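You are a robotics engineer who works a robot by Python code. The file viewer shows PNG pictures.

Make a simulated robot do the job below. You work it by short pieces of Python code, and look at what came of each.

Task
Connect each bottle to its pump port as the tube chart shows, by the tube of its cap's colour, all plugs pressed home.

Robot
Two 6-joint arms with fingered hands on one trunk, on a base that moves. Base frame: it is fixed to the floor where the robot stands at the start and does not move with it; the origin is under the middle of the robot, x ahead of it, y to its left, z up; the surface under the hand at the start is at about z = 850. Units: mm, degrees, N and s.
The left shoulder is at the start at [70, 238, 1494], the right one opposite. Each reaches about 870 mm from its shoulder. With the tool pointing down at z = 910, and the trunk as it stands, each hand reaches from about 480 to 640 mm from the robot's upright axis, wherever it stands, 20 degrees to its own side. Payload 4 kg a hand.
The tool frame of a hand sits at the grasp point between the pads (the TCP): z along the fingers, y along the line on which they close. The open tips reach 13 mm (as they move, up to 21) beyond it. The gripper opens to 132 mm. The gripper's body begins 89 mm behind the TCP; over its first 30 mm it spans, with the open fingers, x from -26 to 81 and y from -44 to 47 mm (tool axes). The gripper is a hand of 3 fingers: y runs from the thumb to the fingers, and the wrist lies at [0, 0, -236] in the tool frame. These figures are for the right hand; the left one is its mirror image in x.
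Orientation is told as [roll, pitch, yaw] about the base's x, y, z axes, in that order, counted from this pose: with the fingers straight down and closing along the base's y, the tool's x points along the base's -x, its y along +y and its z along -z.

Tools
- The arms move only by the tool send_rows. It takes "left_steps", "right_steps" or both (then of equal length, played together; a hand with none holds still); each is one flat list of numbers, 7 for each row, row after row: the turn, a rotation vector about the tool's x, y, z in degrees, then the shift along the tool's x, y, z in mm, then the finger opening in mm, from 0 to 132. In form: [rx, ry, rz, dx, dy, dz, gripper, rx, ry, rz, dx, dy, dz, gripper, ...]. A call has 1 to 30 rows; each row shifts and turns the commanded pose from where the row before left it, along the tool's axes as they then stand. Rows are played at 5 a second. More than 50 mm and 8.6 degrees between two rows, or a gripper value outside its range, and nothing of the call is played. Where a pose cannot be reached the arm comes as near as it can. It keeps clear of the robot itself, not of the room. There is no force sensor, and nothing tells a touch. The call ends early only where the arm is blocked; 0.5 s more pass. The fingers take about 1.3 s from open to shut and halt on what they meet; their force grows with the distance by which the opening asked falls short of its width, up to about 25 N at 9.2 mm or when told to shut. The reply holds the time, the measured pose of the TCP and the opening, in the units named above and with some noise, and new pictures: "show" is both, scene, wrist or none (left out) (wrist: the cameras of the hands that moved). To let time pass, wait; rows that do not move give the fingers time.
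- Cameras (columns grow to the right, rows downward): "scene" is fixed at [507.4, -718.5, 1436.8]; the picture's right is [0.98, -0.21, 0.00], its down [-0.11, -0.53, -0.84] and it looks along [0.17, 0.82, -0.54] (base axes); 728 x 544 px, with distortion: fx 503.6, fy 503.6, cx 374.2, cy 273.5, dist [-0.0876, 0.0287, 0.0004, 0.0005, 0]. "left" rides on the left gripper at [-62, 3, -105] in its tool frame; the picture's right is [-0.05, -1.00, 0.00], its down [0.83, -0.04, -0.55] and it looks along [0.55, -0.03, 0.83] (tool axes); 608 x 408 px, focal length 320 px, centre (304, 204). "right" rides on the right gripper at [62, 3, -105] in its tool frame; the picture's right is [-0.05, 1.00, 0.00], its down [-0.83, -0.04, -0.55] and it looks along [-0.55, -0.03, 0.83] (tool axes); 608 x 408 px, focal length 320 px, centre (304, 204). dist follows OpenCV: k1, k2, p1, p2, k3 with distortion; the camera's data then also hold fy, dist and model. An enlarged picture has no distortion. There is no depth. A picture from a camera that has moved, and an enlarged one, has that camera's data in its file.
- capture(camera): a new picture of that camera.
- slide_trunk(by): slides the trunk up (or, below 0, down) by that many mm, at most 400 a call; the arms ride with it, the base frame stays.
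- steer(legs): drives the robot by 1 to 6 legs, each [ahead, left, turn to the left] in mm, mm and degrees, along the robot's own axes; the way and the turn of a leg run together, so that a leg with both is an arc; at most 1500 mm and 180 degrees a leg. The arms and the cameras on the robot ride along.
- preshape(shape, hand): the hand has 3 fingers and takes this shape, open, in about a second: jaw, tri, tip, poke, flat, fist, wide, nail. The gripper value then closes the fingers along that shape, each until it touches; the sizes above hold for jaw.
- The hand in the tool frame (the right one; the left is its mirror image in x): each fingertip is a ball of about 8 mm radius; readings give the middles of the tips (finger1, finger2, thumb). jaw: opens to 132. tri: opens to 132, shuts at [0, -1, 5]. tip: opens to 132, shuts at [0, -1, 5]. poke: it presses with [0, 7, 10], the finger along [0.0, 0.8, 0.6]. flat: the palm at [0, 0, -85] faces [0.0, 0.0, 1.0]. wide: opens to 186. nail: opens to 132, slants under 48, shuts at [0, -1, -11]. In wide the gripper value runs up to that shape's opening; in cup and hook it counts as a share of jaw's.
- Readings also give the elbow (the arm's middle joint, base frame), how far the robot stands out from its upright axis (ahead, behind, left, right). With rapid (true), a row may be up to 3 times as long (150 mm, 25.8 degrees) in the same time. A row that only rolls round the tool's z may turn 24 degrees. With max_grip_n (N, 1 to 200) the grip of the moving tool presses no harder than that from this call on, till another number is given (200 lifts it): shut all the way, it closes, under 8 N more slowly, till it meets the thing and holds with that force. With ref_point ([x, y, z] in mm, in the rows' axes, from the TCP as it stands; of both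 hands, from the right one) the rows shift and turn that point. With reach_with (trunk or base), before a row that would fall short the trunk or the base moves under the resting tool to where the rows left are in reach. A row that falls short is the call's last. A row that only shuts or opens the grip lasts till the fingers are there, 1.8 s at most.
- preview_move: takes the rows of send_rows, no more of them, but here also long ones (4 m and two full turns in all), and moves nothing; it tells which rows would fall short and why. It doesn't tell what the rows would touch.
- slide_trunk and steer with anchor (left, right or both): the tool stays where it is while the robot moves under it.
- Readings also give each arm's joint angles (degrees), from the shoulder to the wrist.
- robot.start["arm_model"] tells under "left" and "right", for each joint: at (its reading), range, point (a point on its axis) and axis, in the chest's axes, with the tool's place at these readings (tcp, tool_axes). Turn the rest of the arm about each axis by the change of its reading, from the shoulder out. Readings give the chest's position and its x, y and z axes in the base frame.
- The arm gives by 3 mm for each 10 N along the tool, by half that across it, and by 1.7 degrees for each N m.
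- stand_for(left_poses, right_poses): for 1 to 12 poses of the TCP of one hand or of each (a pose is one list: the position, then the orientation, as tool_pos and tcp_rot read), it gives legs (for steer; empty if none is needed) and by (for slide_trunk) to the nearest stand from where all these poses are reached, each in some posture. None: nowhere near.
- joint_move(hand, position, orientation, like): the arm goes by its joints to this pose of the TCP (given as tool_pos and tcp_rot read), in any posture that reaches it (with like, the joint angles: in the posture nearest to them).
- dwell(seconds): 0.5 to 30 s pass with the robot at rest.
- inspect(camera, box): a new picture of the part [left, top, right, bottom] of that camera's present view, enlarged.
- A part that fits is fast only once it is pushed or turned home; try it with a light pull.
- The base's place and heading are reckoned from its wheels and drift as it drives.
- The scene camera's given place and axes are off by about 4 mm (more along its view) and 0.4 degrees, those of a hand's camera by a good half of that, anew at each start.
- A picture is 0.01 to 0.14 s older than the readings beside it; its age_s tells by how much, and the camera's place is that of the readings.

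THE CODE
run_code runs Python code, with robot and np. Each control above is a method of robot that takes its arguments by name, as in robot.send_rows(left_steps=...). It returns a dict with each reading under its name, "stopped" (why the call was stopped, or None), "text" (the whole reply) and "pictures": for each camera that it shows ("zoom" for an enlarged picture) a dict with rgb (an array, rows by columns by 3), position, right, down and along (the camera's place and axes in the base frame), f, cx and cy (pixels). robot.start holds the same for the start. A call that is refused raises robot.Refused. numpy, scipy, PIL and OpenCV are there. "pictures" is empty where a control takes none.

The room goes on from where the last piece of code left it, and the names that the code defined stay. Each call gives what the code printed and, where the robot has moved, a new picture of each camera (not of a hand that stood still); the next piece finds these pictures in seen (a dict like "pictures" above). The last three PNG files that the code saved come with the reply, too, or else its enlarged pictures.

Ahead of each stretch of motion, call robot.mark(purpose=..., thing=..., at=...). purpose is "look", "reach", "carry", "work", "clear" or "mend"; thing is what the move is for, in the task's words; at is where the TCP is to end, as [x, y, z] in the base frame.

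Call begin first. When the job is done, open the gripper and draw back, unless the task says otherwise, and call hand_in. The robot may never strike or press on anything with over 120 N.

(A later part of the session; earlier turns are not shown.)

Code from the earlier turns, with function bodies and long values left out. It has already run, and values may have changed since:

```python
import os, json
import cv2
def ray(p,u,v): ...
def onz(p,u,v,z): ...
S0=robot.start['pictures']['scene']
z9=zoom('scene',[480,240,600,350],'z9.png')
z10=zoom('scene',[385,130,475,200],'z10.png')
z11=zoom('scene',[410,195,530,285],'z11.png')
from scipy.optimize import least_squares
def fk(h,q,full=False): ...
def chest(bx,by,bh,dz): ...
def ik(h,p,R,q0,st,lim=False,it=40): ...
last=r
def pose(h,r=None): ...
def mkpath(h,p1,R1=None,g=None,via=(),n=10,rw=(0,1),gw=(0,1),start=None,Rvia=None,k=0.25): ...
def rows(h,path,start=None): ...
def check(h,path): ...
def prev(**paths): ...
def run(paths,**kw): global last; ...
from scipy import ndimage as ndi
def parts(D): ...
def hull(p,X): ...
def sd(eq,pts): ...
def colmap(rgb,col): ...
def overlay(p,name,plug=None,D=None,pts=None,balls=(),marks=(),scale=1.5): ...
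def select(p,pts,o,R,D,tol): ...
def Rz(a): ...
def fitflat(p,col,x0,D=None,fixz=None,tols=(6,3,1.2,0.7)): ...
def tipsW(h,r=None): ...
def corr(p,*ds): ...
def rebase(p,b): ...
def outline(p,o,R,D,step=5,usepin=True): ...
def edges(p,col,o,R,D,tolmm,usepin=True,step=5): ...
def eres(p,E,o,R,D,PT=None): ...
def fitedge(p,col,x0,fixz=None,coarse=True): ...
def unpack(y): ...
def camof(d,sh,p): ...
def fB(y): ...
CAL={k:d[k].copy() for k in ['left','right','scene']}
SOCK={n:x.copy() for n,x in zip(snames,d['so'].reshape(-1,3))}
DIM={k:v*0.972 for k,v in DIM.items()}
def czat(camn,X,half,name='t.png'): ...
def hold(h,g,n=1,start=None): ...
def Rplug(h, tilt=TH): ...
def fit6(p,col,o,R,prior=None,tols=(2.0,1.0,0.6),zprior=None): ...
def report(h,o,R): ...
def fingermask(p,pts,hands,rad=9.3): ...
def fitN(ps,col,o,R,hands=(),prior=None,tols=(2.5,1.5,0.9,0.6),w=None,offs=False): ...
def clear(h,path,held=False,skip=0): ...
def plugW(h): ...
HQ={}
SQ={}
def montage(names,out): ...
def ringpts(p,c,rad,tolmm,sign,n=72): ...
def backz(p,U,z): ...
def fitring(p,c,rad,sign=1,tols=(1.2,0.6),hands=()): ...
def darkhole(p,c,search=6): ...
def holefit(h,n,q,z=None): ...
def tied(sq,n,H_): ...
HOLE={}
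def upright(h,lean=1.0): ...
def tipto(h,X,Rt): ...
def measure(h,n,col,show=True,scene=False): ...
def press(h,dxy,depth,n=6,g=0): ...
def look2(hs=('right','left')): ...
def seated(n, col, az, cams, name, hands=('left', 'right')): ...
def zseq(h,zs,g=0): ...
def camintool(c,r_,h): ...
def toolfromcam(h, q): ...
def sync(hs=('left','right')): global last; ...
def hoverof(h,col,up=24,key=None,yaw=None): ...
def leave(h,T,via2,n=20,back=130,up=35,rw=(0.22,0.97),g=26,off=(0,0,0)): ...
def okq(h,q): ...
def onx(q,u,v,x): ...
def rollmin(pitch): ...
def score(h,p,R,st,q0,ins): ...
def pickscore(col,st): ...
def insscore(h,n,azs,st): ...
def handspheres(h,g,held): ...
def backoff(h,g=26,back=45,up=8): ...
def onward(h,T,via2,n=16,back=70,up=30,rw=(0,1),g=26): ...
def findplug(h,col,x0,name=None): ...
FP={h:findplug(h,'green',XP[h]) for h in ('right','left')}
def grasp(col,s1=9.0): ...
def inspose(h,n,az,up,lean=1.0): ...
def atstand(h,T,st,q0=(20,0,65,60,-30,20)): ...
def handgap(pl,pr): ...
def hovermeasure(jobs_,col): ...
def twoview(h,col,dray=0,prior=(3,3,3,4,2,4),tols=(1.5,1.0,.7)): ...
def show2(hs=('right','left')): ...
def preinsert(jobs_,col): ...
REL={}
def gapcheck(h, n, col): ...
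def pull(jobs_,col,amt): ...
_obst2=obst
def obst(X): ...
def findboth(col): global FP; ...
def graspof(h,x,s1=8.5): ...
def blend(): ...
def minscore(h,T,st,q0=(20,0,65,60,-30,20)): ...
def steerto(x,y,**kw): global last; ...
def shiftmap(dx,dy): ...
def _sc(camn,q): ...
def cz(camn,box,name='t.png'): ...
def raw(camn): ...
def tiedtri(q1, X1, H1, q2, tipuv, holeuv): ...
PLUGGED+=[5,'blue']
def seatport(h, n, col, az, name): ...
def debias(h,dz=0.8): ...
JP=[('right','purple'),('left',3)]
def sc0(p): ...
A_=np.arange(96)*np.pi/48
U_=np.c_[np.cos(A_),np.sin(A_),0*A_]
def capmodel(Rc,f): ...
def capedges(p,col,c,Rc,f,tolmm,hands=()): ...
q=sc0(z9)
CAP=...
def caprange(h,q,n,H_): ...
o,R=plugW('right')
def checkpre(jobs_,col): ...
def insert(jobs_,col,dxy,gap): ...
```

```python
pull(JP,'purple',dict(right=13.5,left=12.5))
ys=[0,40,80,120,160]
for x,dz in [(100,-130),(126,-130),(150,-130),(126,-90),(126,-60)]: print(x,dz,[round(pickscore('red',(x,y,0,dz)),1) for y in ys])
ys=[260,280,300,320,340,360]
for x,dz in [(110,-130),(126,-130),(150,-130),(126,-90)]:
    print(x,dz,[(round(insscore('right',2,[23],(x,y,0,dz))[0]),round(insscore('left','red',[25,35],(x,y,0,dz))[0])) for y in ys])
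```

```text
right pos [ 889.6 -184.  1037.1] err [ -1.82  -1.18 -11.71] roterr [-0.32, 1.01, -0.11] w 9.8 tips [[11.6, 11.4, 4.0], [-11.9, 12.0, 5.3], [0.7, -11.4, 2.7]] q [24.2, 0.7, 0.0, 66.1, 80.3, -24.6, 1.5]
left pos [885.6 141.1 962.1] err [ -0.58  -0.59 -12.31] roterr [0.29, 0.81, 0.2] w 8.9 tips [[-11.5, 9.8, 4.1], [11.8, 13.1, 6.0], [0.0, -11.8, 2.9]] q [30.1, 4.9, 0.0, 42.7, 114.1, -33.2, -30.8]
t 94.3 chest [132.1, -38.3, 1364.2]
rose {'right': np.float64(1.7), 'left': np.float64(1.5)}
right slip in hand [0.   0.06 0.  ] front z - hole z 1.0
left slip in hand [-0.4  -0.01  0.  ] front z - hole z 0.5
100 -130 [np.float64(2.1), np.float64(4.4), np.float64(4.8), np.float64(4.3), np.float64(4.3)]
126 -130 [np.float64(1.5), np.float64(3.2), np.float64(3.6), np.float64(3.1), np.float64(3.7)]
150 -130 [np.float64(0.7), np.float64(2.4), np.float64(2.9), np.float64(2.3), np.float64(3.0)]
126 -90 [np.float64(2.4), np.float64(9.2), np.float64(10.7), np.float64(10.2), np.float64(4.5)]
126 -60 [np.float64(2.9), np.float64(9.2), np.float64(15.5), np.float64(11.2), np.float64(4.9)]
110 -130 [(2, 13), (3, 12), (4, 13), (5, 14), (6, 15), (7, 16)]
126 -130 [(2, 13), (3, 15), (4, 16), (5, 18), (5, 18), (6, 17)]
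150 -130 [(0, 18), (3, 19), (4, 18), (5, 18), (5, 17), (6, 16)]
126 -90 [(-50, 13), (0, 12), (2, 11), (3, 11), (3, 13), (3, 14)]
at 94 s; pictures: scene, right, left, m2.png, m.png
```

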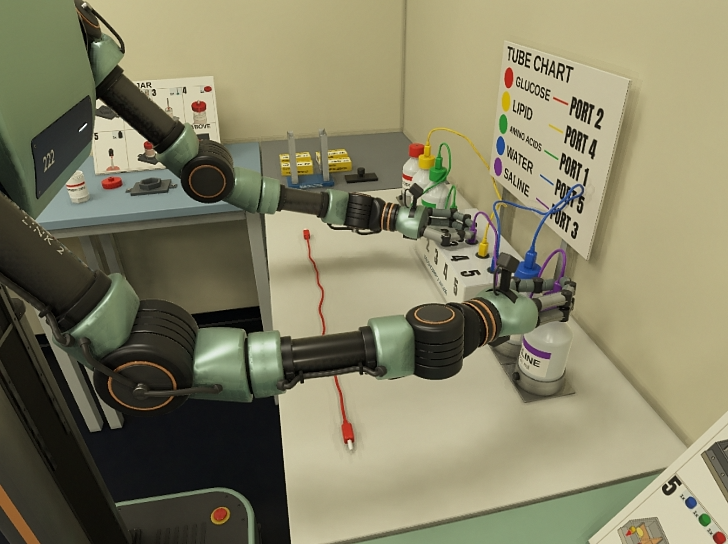

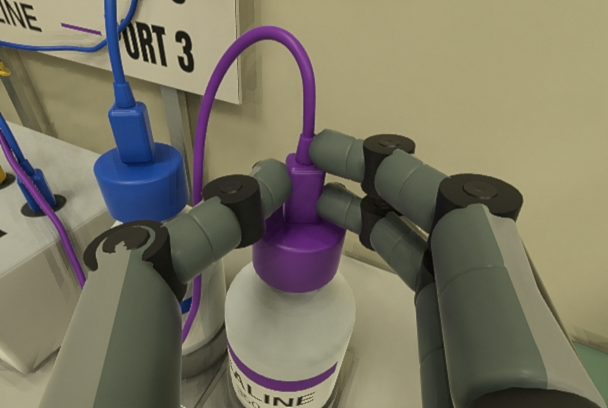

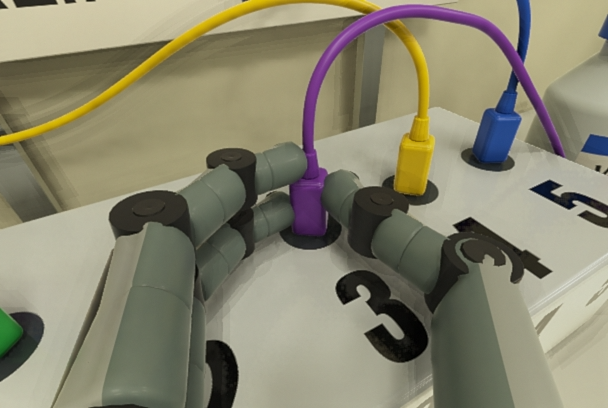

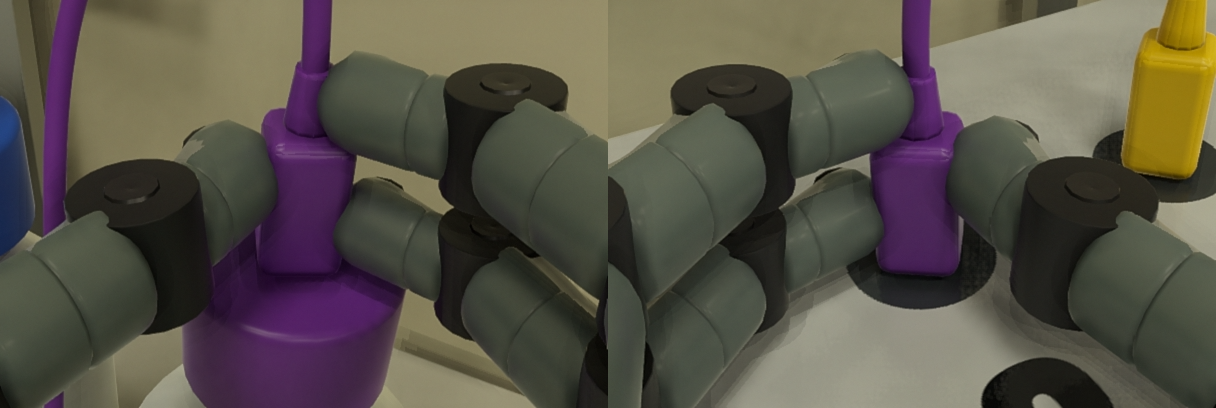

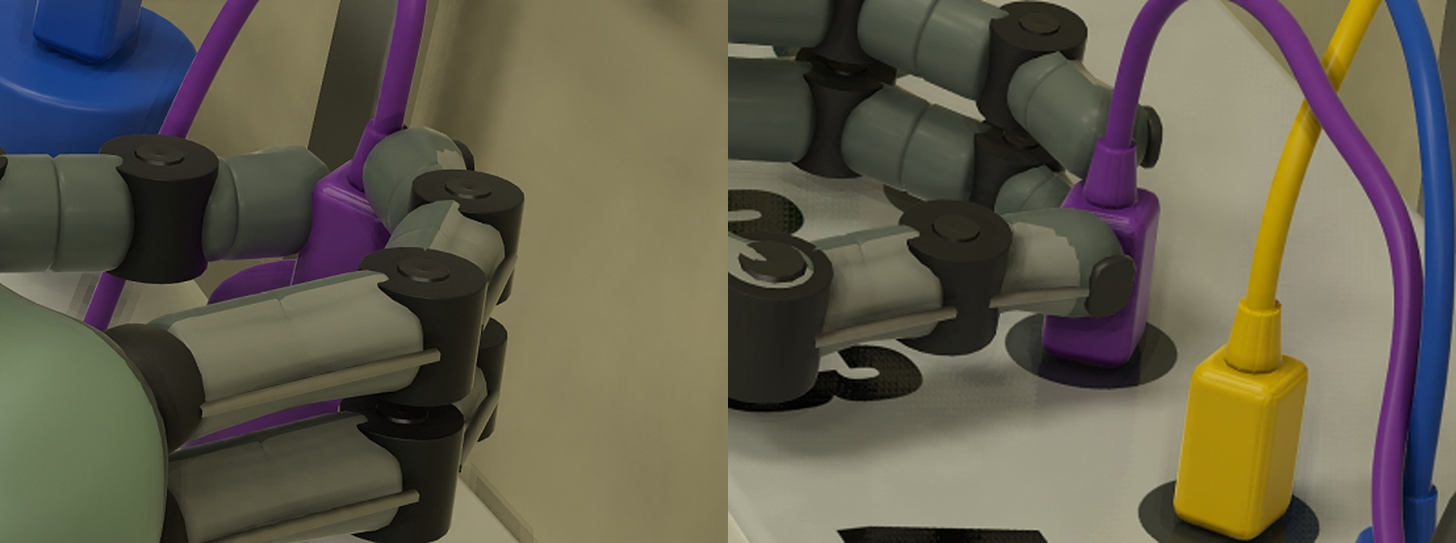

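```python
pr=backoff('right'); pl=backoff('left')
robot.mark(purpose='clear',thing='purple plugs',at=pr[-1][0].tolist())
r=run(dict(left=pl,right=pr)); sync(); PLUGGED+=[3,'purple']
seatport('left',3,'purple',-33,'a.png'); czat('right',SOCK['purple']+[0,0,12],30,'b.png')
ST=(115,55); b=last['robot x, y, heading']; sh=np.array([b[0]-ST[0],b[1]-ST[1],0])
TR=hoverof('right','red',30); TL=hoverof('left','red',30)
pr=onward('right',(TR[0]+sh,TR[1]),[[600,-300,960]],up=-10,n=17); pl=onward('left',(TL[0]+sh,TL[1]),[[600,295,960]],up=15,n=17)
clear('right',pr); clear('left',pl); prev(left=pl,right=pr); print(pickscore('red',(*ST,0,-130)))
```

```text
left pos [847.1 162.3 974.5] err [0.38 0.56 3.13] roterr [0.17, -0.03, -0.08] w 27.3 tips [[-12.1, 21.1, 5.1], [12.1, 21.6, 4.3], [-0.5, -21.8, 4.0]] q [19.5, 7.9, 0.0, 60.5, 106.0, -31.6, -17.5]
right pos [ 846.9 -203.1 1046.7] err [-1.44  0.06  1.67] roterr [-0.16, -0.03, -0.14] w 26.0 tips [[11.8, 20.6, 4.7], [-12.3, 20.9, 5.4], [0.0, -21.6, 3.5]] q [15.9, 3.3, 0.0, 79.4, 72.7, -26.3, 12.8]
t 96.4 chest [130.7, -37.0, 1363.9]
3 purple disc r 13.91 N 90 front-hole [-0.04 -0.06  0.32] axis [ -0.46   0.09 -57.3 ] rms 0.12 map err [-0.23  0.7  -0.47]
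right clear {'table': (30.2, 16), 'purple': (31.6, 0), 'plugpurple': (33.7, 0)}
left clear {'table': (30.2, 16), 'pump': (14.8, 0), 'plug3': (34.3, 0)}
left q [   8.23   14.82   99.6     9.14 -107.89    0.96] margin 7.1 err 0.000 dq 13 minpitch 32 maxrot 7.2 maxstep 25.4
right q [   8.09    3.33  101.61   -2.92 -109.78   -1.77] margin 5.2 err 0.000 dq 9 minpitch 28 maxrot 7.3 maxstep 26.2
every row is in reach
left fingertips at the last pose, as now bent (base frame): [[603.0, 292.0, 888.0], [604.0, 316.0, 890.0], [560.0, 303.0, 890.0]]
right fingertips at the last pose, as now bent (base frame): [[603.0, -302.0, 889.0], [603.0, -326.0, 891.0], [560.0, -314.0, 891.0]]
3.654172661830131
at 96 s; pictures: scene, right, left, a.png, b.png
```

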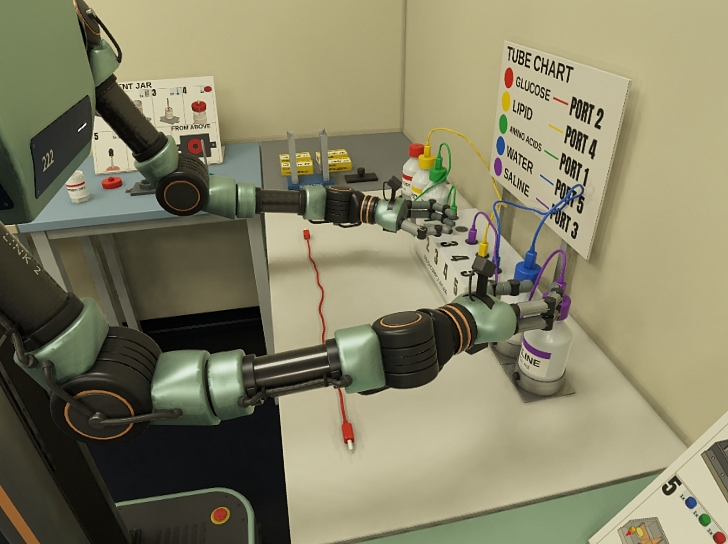

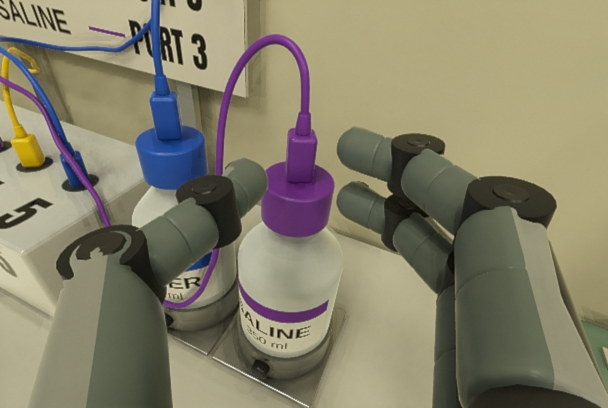

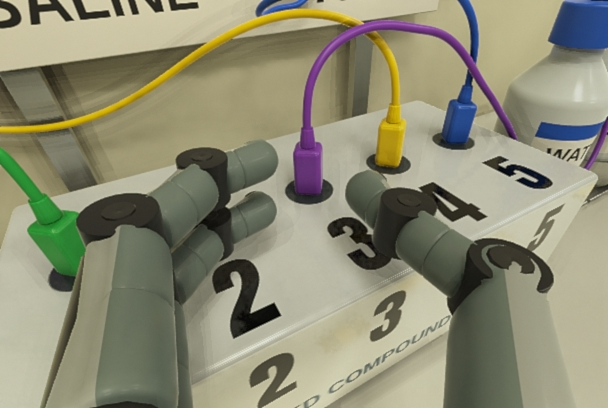

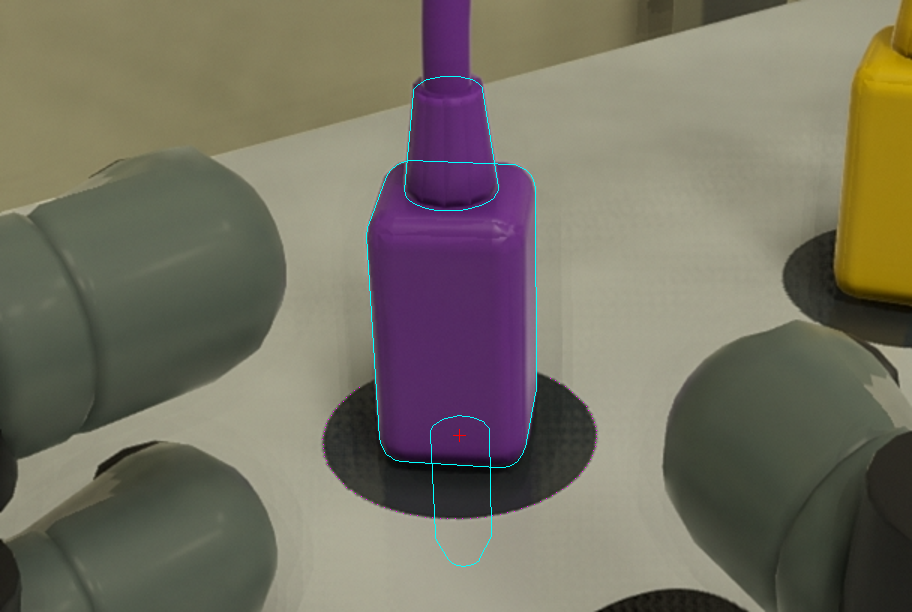

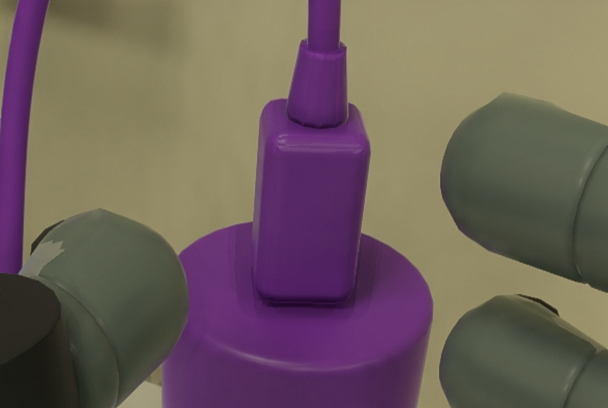

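```python
robot.mark(purpose='reach',thing='red tube plugs',at=TR[0].tolist())
r=run(dict(left=pl,right=pr))
r=steerto(*ST); sync()
findboth('red')
```

```text
left pos [581.8 304.4 892.8] err [ 1.13  1.17 -3.17] roterr [0.2, -0.4, -0.24] w 27.3 tips [[-12.1, 21.1, 5.1], [12.1, 21.6, 4.3], [-0.5, -21.8, 4.0]] q [8.0, 15.2, 0.0, 99.8, 9.3, -107.3, 1.0]
right pos [ 582.6 -313.5  896.7] err [1.24 0.75 0.73] roterr [0.2, 0.0, -0.1] w 26.0 tips [[11.8, 20.6, 4.7], [-12.3, 20.9, 5.4], [0.0, -21.6, 3.5]] q [8.5, 2.9, 0.0, 101.6, -3.1, -109.9, -2.0]
t 100.8 chest [129.1, -37.4, 1364.7]
stopped None t 102.6 base [113.6, 53.3, 0.1] [570.6, 396.2, 892.6] [571.2, -220.1, 896.5] [8.5, 2.7, 0.0, 101.6, -3.5, -109.7, -2.1]
right red free z [ 573.67 -244.06  857.35  -90.  ] fixed z [ 573.7  -243.28  858.47  -90.  ] N 152 rms 0.16
left red free z [571.14 413.71 860.35  90.24] fixed z [571.07 414.73 858.55  90.28] N 149 rms 0.23
at 103 s; pictures: scene, right, left, m2.png
```

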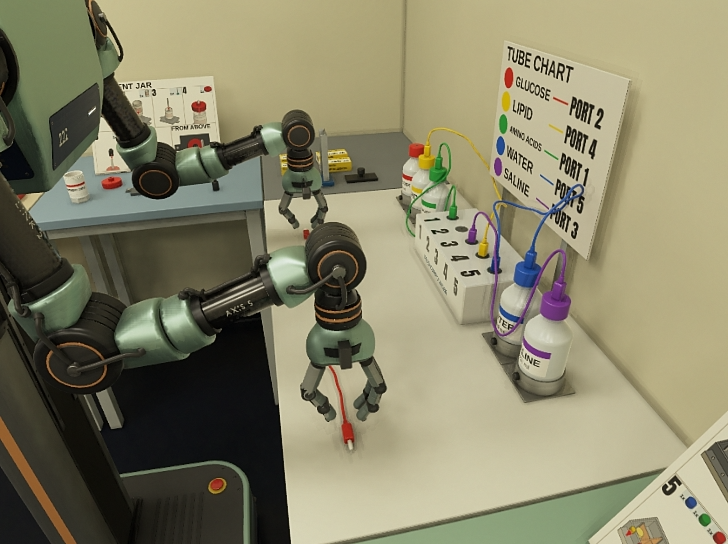

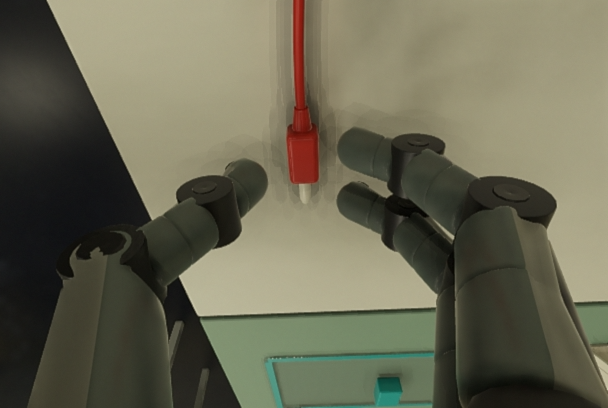

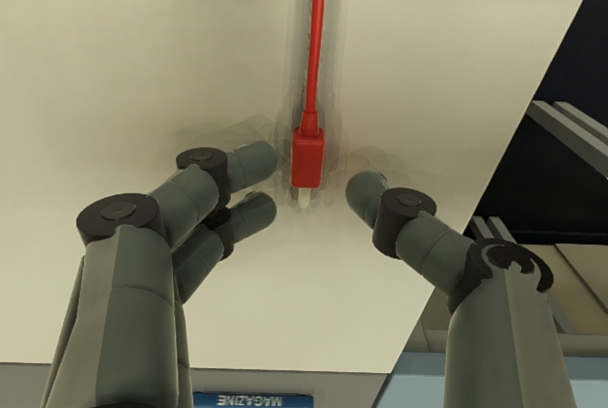

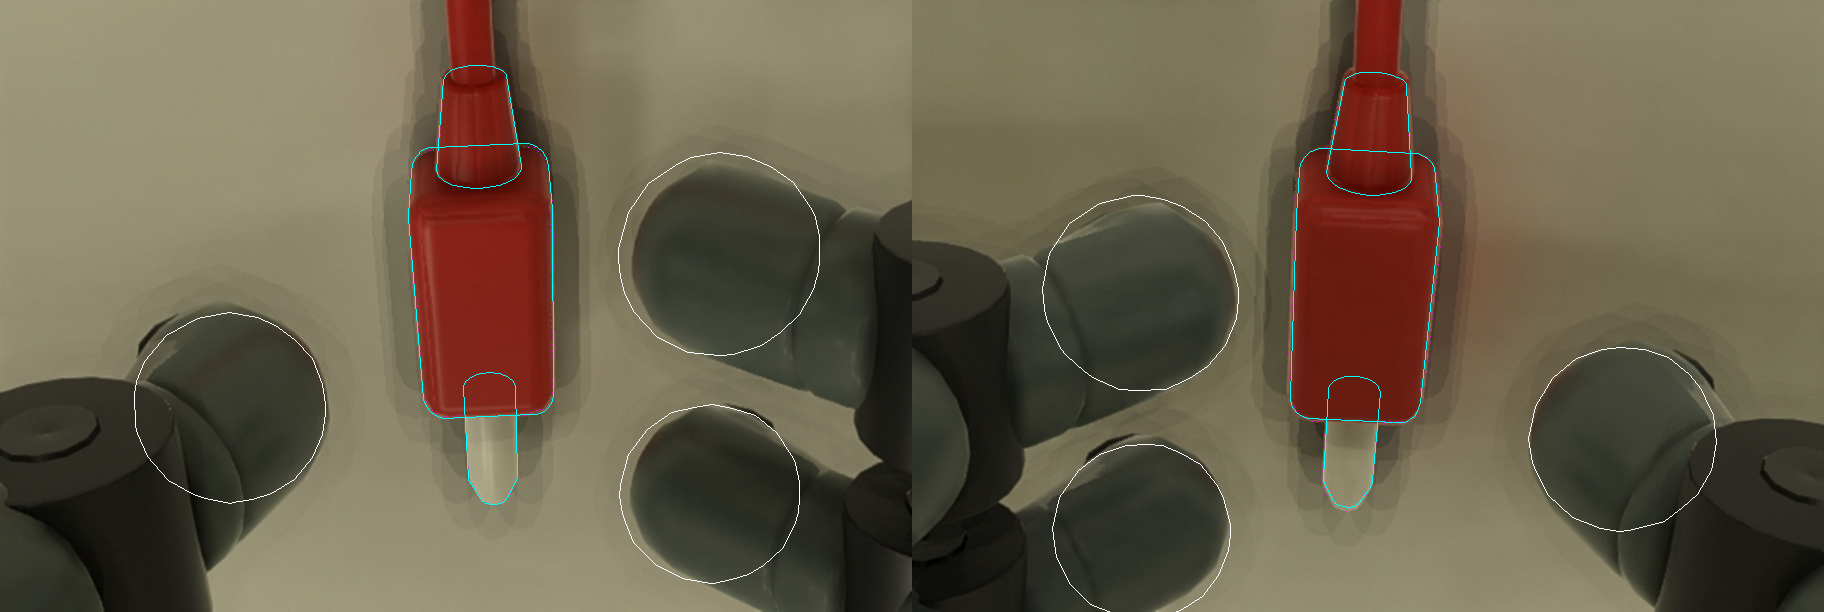

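```python
for h in FP: FP[h]=[FP[h][0],FP[h][0]*0.65+FP[h][1]*0.35]
grasp('red',8.7)
```

```text
right pos [ 572.8 -223.4  865.4] err [-1.08 -0.51  0.19] roterr [0.0, -0.2, 0.13] w 10.4 tips [[12.2, 12.0, 5.2], [-11.2, 13.5, 5.1], [-0.1, -10.6, 2.6]] q [7.6, 2.9, 0.0, 97.0, -3.3, -104.4, -1.2]
left pos [571.4 392.6 867.1] err [-0.01 -0.57 -0.09] roterr [0.2, -0.1, 0.24] w 9.4 tips [[-12.0, 10.4, 5.3], [11.3, 12.8, 5.1], [0.7, -11.8, 2.7]] q [7.6, 13.6, 0.0, 95.5, 7.5, -102.8, 0.2]
t 105.3 chest [118.5, 54.2, 1364.4]
right front [ 574.39 -244.46  857.84] in tool [-21.02  -0.67   9.89] rot vs nominal(plug axes) [-4.51 -1.69 -7.54] tips in plug frame [[-34.8, 8.0, 3.0], [-11.9, 12.4, 5.1], [-19.9, -13.0, 4.8]]
 rms 0.17 111
left front [571.65 417.11 859.75] in tool [23.15 -0.52  9.99] rot vs nominal(plug axes) [ 6.08 -2.74  2.75] tips in plug frame [[-35.8, -8.9, 3.7], [-12.7, -12.2, 5.6], [-22.3, 12.9, 4.7]]
 rms 0.17 111
at 105 s; pictures: scene, right, left, m2.png
```

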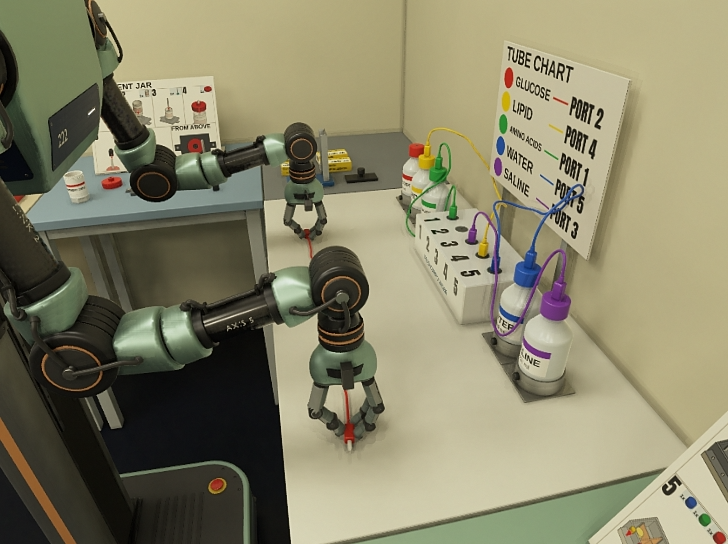

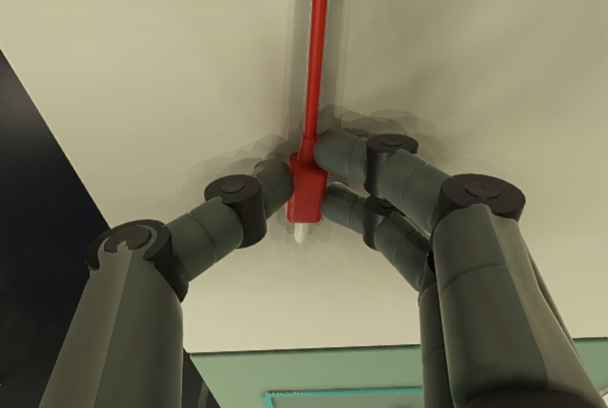

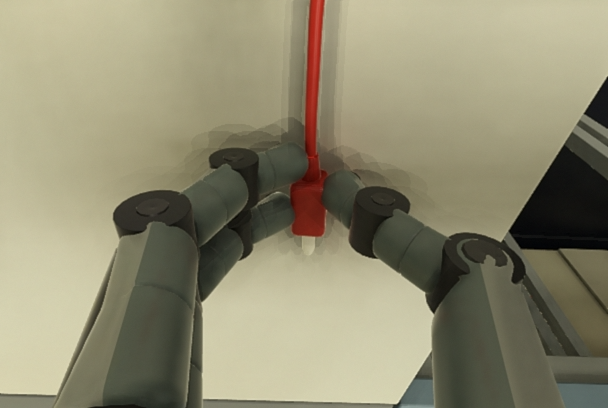

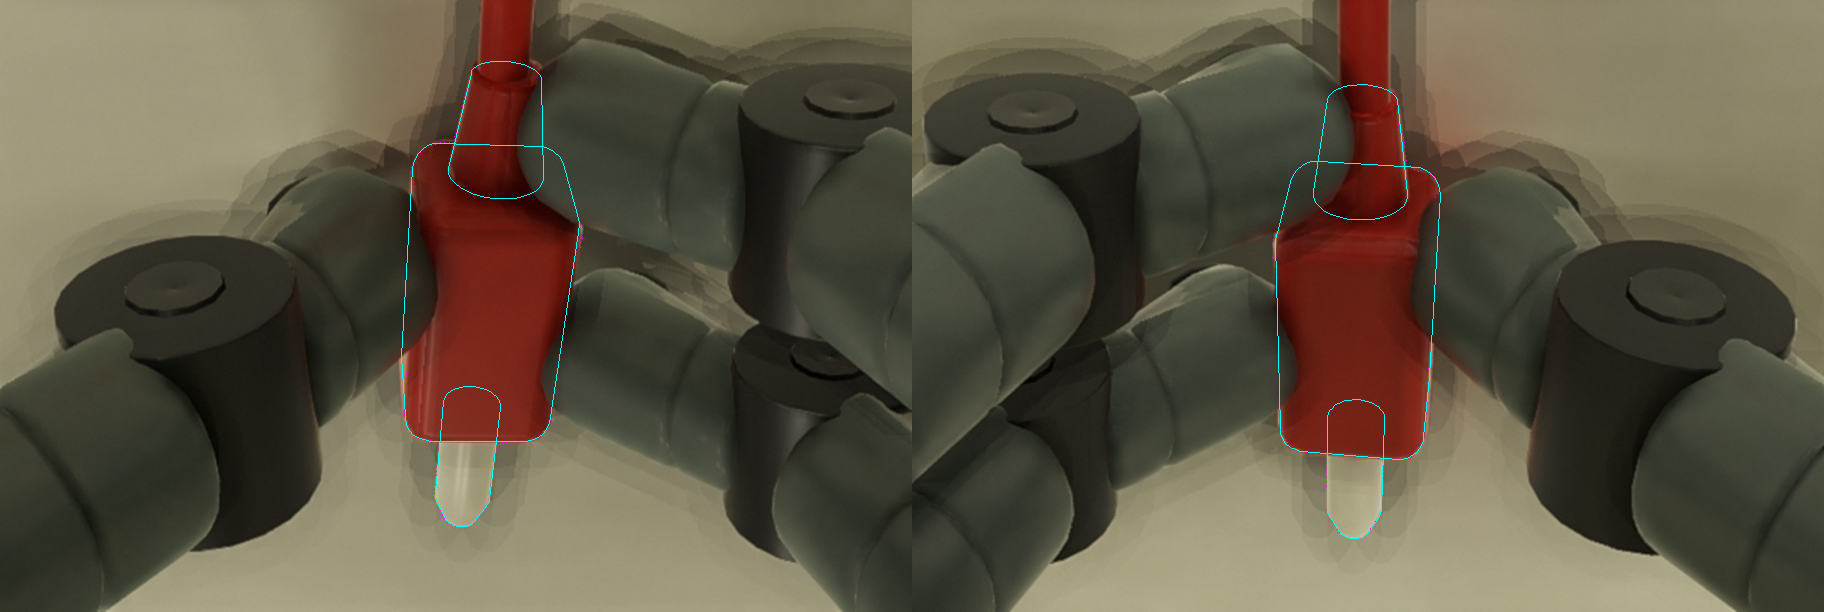

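```python
q=sc0(S0); b1_=onz(q,297,180,866); b2_=onz(q,326,179,866); print(b1_,b2_)
for uv,b_ in [((291,134),b1_),((322,130),b2_)]:
    o,dd=ray(q,*uv); print('top',o+dd*(b_[1]-o[1])/dd[1])
debias('left'); debias('right')
TR=inspose('right',2,22,36); TL=inspose('left','red',-24,36)
ST=(122,312,0,-130); b=last['robot x, y, heading']; sh=np.array([ST[0]-b[0],ST[1]-b[1],0])
atstand('right',TR,ST); atstand('left',TL,ST)
def backpt(T,d_,up):
    hd=T[1][:,2].copy(); hd[2]=0; hd/=np.linalg.norm(hd); return T[0]-hd*d_+[0,0,up],T[1]
WR=backpt(TR,150,25); WL=backpt(TL,135,35)
pr=mkpath('right',WR[0]-sh,WR[1],0,via=[[585,-222,960],[660,-160,1030]],n=18,rw=(0.14,1))
pl=mkpath('left',WL[0]-sh,WL[1],0,via=[[585,390,970],[660,365,1090]],n=18,rw=(0.14,1))
clear('right',pr,True,2); clear('left',pl,True,2); prev(left=pl,right=pr); handgap(pl,pr)
for h,T,W_ in (('right',TR,WR),('left',TL,WL)):
    clear(h,[(W_[0]-sh*(1-u),W_[1],0) for u in np.linspace(0,1,10)],True); clear(h,[(T[0]-[0,0,36],T[1],10)]); clear(h,[(T[0]-[0,0,36],T[1],20)])
def elbow(h,T,st):
    q,e,m=ik(h,T[0],T[1],[20,0,65,60,-30,20],st); c,Rc=chest(*st); P_=fk(h,q,True)[2]; return c+Rc@P_[2],c+Rc@P_[4]
print(elbow('left',WL,ST),elbow('left',(TL[0]-[0,0,36],TL[1]),ST))
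```

```text
[573.28 751.93 866.  ] [661.24 740.23 866.  ]
top [ 567.09  751.93 1009.7 ]
top [ 657.21  740.23 1018.62]
right at (122, 312, 0, -130) scores [2.8, 4.2, 5.0] [ 28.82  -3.62  42.81 120.87 -22.54 -45.54] tilt 4.7
left at (122, 312, 0, -130) scores [9.6, 9.2, 9.3] [ 24.78  11.04  61.99  95.98 -28.94  -0.45] tilt 4.2
right clear {'table': (19.0, 2)}
left clear {'table': (24.3, 2)}
left q [  0.86  31.43 101.9   81.72 -23.3   38.74] margin 7.6 err 0.000 dq 11 minpitch 23 maxrot 8.1 maxstep 23.8
right q [ -2.95   3.58  98.01  68.32 -22.99  17.75] margin 6.5 err 0.000 dq 10 minpitch 23 maxrot 8.0 maxstep 20.3
every row is in reach
left fingertips at the last pose, as now bent (base frame): [[759.0, 351.0, 1122.0], [759.0, 355.0, 1098.0], [747.0, 333.0, 1109.0]]
right fingertips at the last pose, as now bent (base frame): [[744.0, -126.0, 1037.0], [744.0, -130.0, 1013.0], [733.0, -107.0, 1022.0]]
hands gap 403 span [615, 615, 614, 610, 604, 596, 587, 576]
right clear {}
right clear {'pump': (2.1, 0), 'plug1': (27.3, 0), 'plug3': (7.9, 0), 'tube3': (15.6, 0)}
right clear {'pump': (2.8, 0), 'plug1': (22.7, 0), 'plug3': (3.5, 0), 'tube1': (34.5, 0), 'tube3': (11.4, 0)}
left clear {}
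left clear {'red': (3.1, 0), 'magazine': (-5.1, 0)}
left clear {'red': (3.4, 0), 'magazine': (-5.1, 0)}
(array([ 228.36,  717.24, 1092.62]), array([ 542.58,  698.03, 1128.61])) (array([ 352.78,  611.41, 1091.76]), array([ 666.13,  643.63, 1057.62]))
at 105 s; pictures: scene
```

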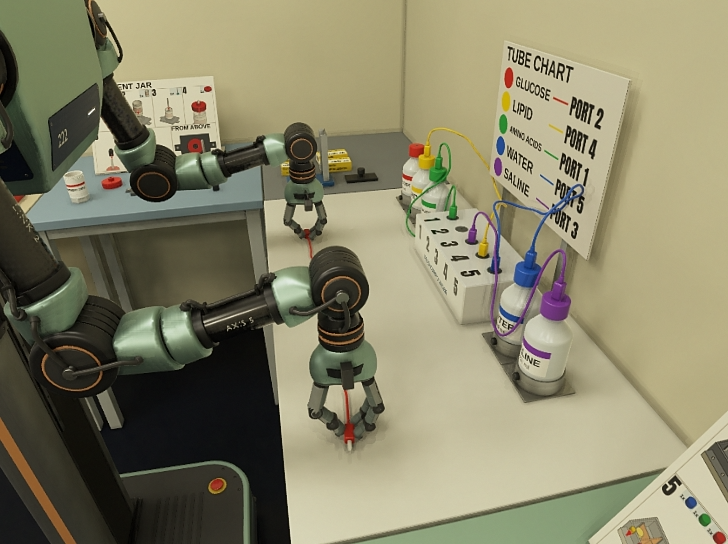

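```python
print([onz(q,*uv,0) for uv in [(92,432),(100,430),(112,429),(121,426),(275,404)]], 'stick',onz(q,209,178,860))
def obst(X):
    o=_obst2(X); q=np.abs(X-[612,790,938])-[75,70,88]; o['magazine']=np.linalg.norm(np.maximum(q,0),axis=1)+np.minimum(q.max(1),0); return o
clear('left',[(TL[0]-[0,0,36],TL[1],20)])
robot.mark(purpose='carry',thing='red tube to port 2 and the glucose bottle',at=TR[0].tolist())
r=run(dict(left=pl,right=pr))
```

```text
[array([-262.69,  672.45,    0.  ]), array([-235.09,  677.  ,    0.  ]), array([-191.3 ,  673.86,    0.  ]), array([-160.62,  682.75,    0.  ]), array([409.78, 684.85,   0.  ])] stick [301.58 849.93 860.  ]
left clear {'red': (3.4, 0), 'magazine': (34.8, 0)}
left pos [ 748.3  344.6 1109.9] err [-1.54  0.47 -1.25] roterr [-0.09, 0.4, -0.2] w 9.2 tips [[-12.0, 10.4, 5.3], [11.3, 12.8, 5.1], [0.7, -11.8, 2.7]] q [0.7, 31.5, 0.0, 102.5, 81.2, -23.4, 39.5]
right pos [ 735.9 -119.  1023.4] err [-0.9  -1.02 -0.01] roterr [-0.1, -0.01, 0.03] w 10.3 tips [[12.2, 12.0, 5.2], [-12.1, 13.6, 4.6], [-0.1, -10.6, 2.6]] q [-3.3, 4.1, 0.0, 98.8, 68.3, -23.0, 18.2]
t 109.5 chest [117.8, 53.6, 1365.4]
at 110 s; pictures: scene, right, left
```

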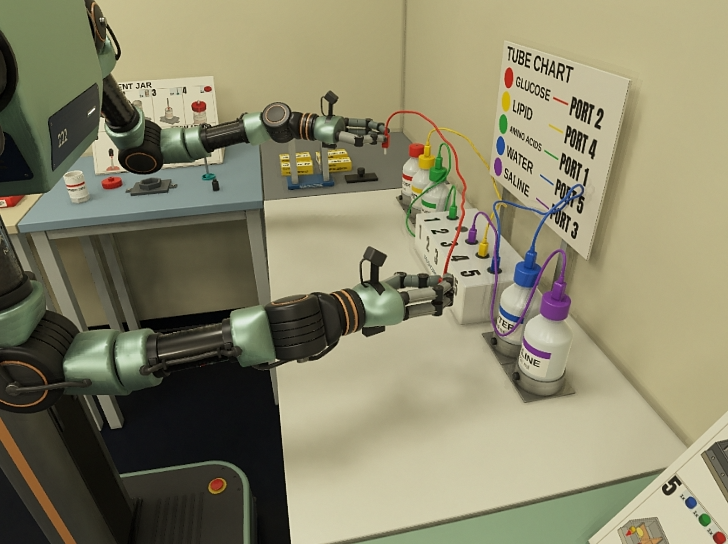

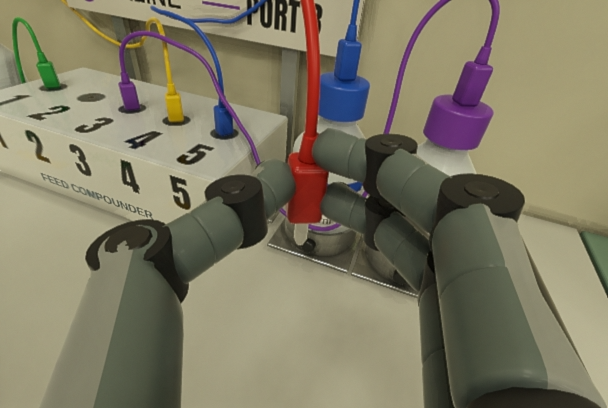

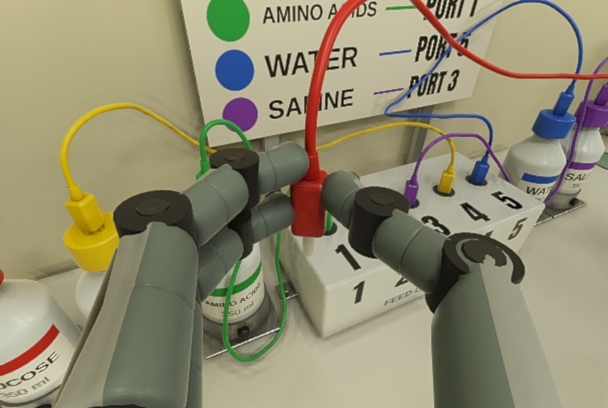

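```python
r=steerto(124,314); sync()
q=czat('right',(SOCK[1]+SOCK[3])/2+[0,0,15],70,'t.png'); overlay(q,'a.png',marks=[SOCK[k] for k in (1,2,3,4)]+[SOCK[k]+[0,0,37.6] for k in (1,3,4)])
q=czat('left',(SOCK['red']+SOCK['yellow'])/2,70,'t.png'); overlay(q,'b.png',marks=[SOCK[k] for k in ('red','yellow')]+[SOCK['yellow']+[0,0,37.6]]); os.remove('t.png')
```

```text
stopped None t 112.1 base [130.7, 317.6, -0.1] [761.2, 610.6, 1108.4] [748.6, 148.5, 1023.5] [-3.3, 4.1, 0.0, 98.7, 68.3, -23.1, 18.1]
at 112 s; pictures: scene, right, left, a.png, b.png
```

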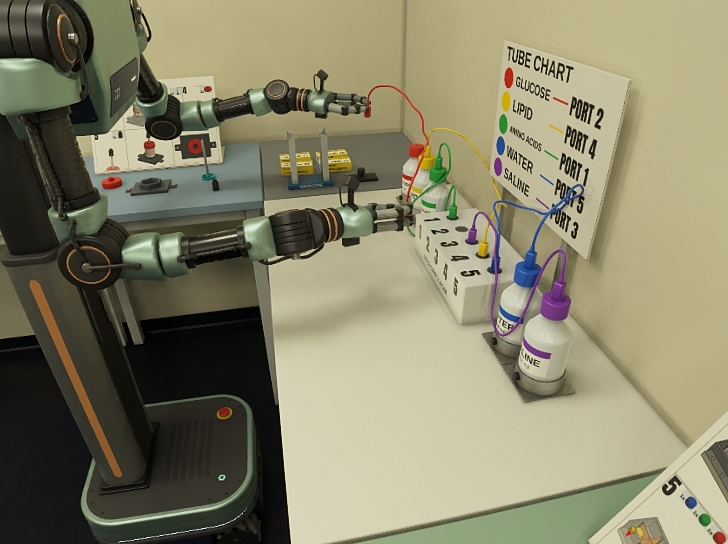

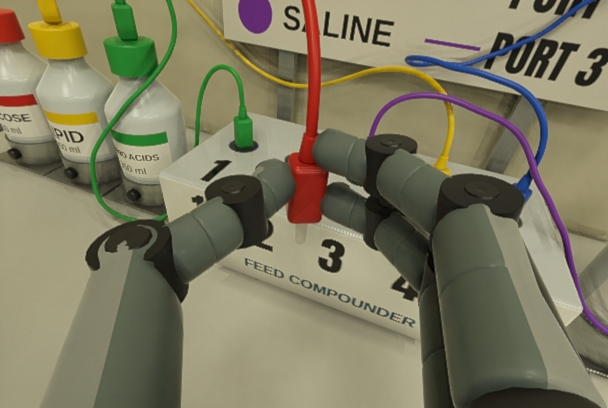

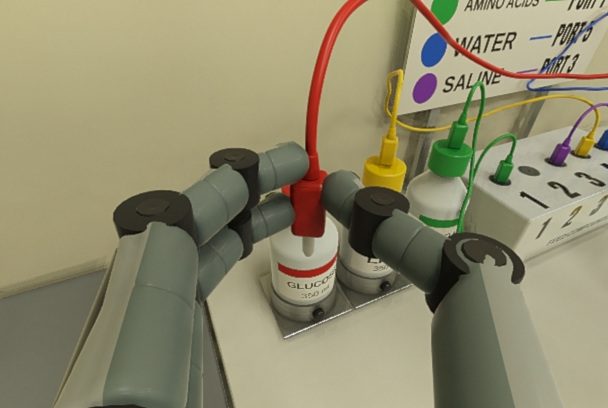

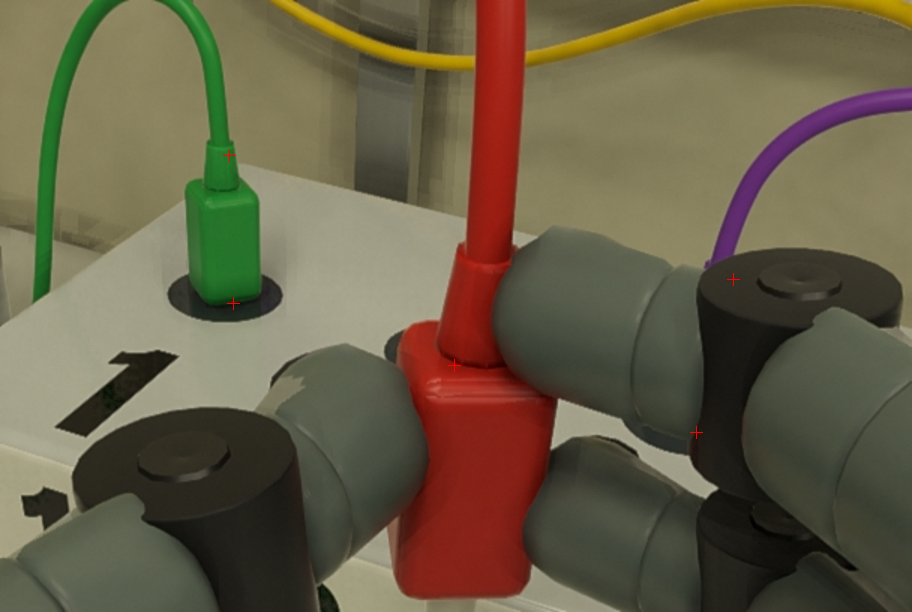

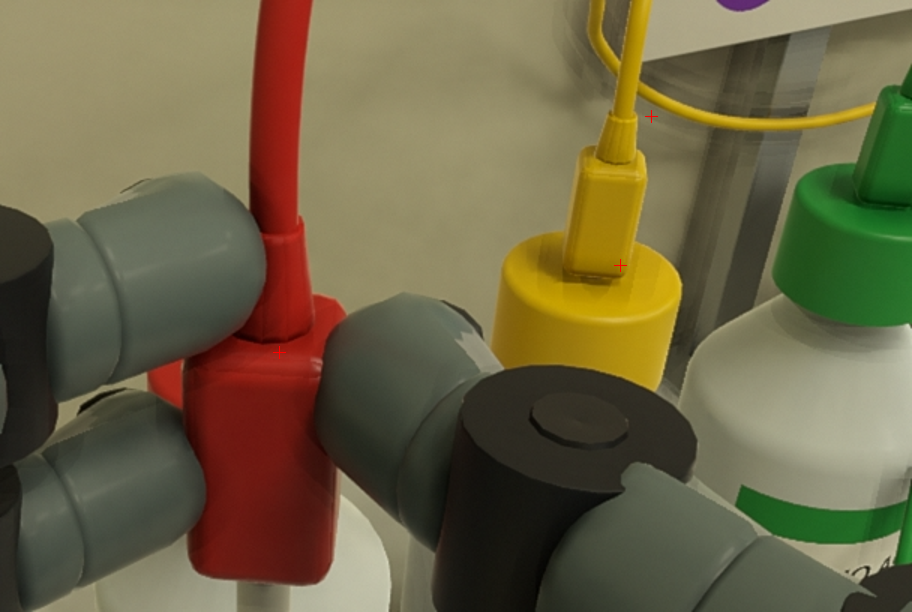

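```python
shiftmap(2.7,4.0)
TR=inspose('right',2,22,36); TL=inspose('left','red',-24,37); TL=(TL[0]+[0,2,0],TL[1])
pr=mkpath('right',*TR,0,via=[TR[0]+[-62,-22,14]],n=9); pl=mkpath('left',*TL,0,via=[TL[0]+[-55,26,22]],n=9)
clear('right',pr,True); clear('left',pl,True)
for h,p in (('left',pl),('right',pr)): check(h,p)
t=robot.preview_move(left_steps=rows('left',pl),right_steps=rows('right',pr))['text']; print(t)
JR=[('right',2),('left','red')]
if t.startswith('every row'):
    robot.mark(purpose='carry',thing='red tube to port 2 and the glucose bottle',at=TR[0].tolist())
    r=run(dict(left=pl,right=pr)); sync(); hovermeasure(JR,'red')
```

```text
right clear {'pump': (20.0, 8), 'plug1': (28.7, 8), 'plug3': (9.2, 8), 'tube1': (33.3, 8), 'tube3': (13.9, 8)}
left clear {'red': (21.0, 8)}
left q [ 22.8   12.59  73.07  81.06 -29.3   18.41] margin 35.6 err 0.000 dq 5 minpitch 23 maxrot 0.1 maxstep 20.6
right q [ 23.56  -4.03  59.59  90.87 -19.39 -14.12] margin 19.0 err 0.000 dq 7 minpitch 19 maxrot 0.0 maxstep 22.2
every row is in reach
left fingertips at the last pose, as now bent (base frame): [[894.0, 561.0, 1090.0], [894.0, 565.0, 1066.0], [882.0, 542.0, 1077.0]]
right fingertips at the last pose, as now bent (base frame): [[895.0, 192.0, 1010.0], [895.0, 187.0, 987.0], [885.0, 211.0, 996.0]]
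left pos [ 885.   554.  1077.4] err [ 0.52 -0.6   0.25] roterr [0.0, 0.09, -0.02] w 9.2 tips [[-12.0, 10.4, 5.3], [11.3, 12.8, 5.1], [0.7, -11.8, 2.7]] q [23.7, 11.9, 0.0, 72.6, 80.2, -29.5, 18.6]
right pos [887.6 200.5 997.8] err [ 0.    0.95 -0.61] roterr [-0.2, 0.03, 0.13] w 10.3 tips [[12.2, 12.0, 5.2], [-12.1, 13.6, 4.6], [-0.1, -10.6, 2.6]] q [23.9, -3.6, 0.0, 59.6, 90.9, -19.5, -14.0]
t 115.1 chest [131.9, 318.5, 1364.9]
 hole 2 [894.9  199.84 941.27] rad 13.88 N 72
right one view: moved [0.47 0.11 0.03] [-2.52 -0.72 -0.49] tip-hole [ 0.07  0.85 19.61] hole [895.53 200.04 940.47]
right front [896.18 201.05 976.17] in tool [-21.03  -0.6    9.25] rot vs nominal(plug axes) [-7.06 -2.82 -8.05] tips in plug frame [[-34.8, 7.5, 3.5], [-11.0, 12.2, 5.8], [-19.6, -13.4, 4.0]]
 hole red [ 889.37  554.33 1016.85] rad 3.48 N 72
left one view: moved [ 0.58 -0.07  0.  ] [-0.2  -0.12  0.54] tip-hole [ 1.49 -2.23 20.58] hole [ 889.27  554.38 1017.  ]
left front [ 891.17  552.16 1053.67] in tool [23.25 -0.46  9.38] rot vs nominal(plug axes) [ 5.87 -2.92  3.28] tips in plug frame [[-35.9, -8.6, 3.2], [-12.9, -12.1, 5.0], [-22.2, 13.1, 4.2]]
at 115 s; pictures: scene, right, left, m2.png, m.png
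```

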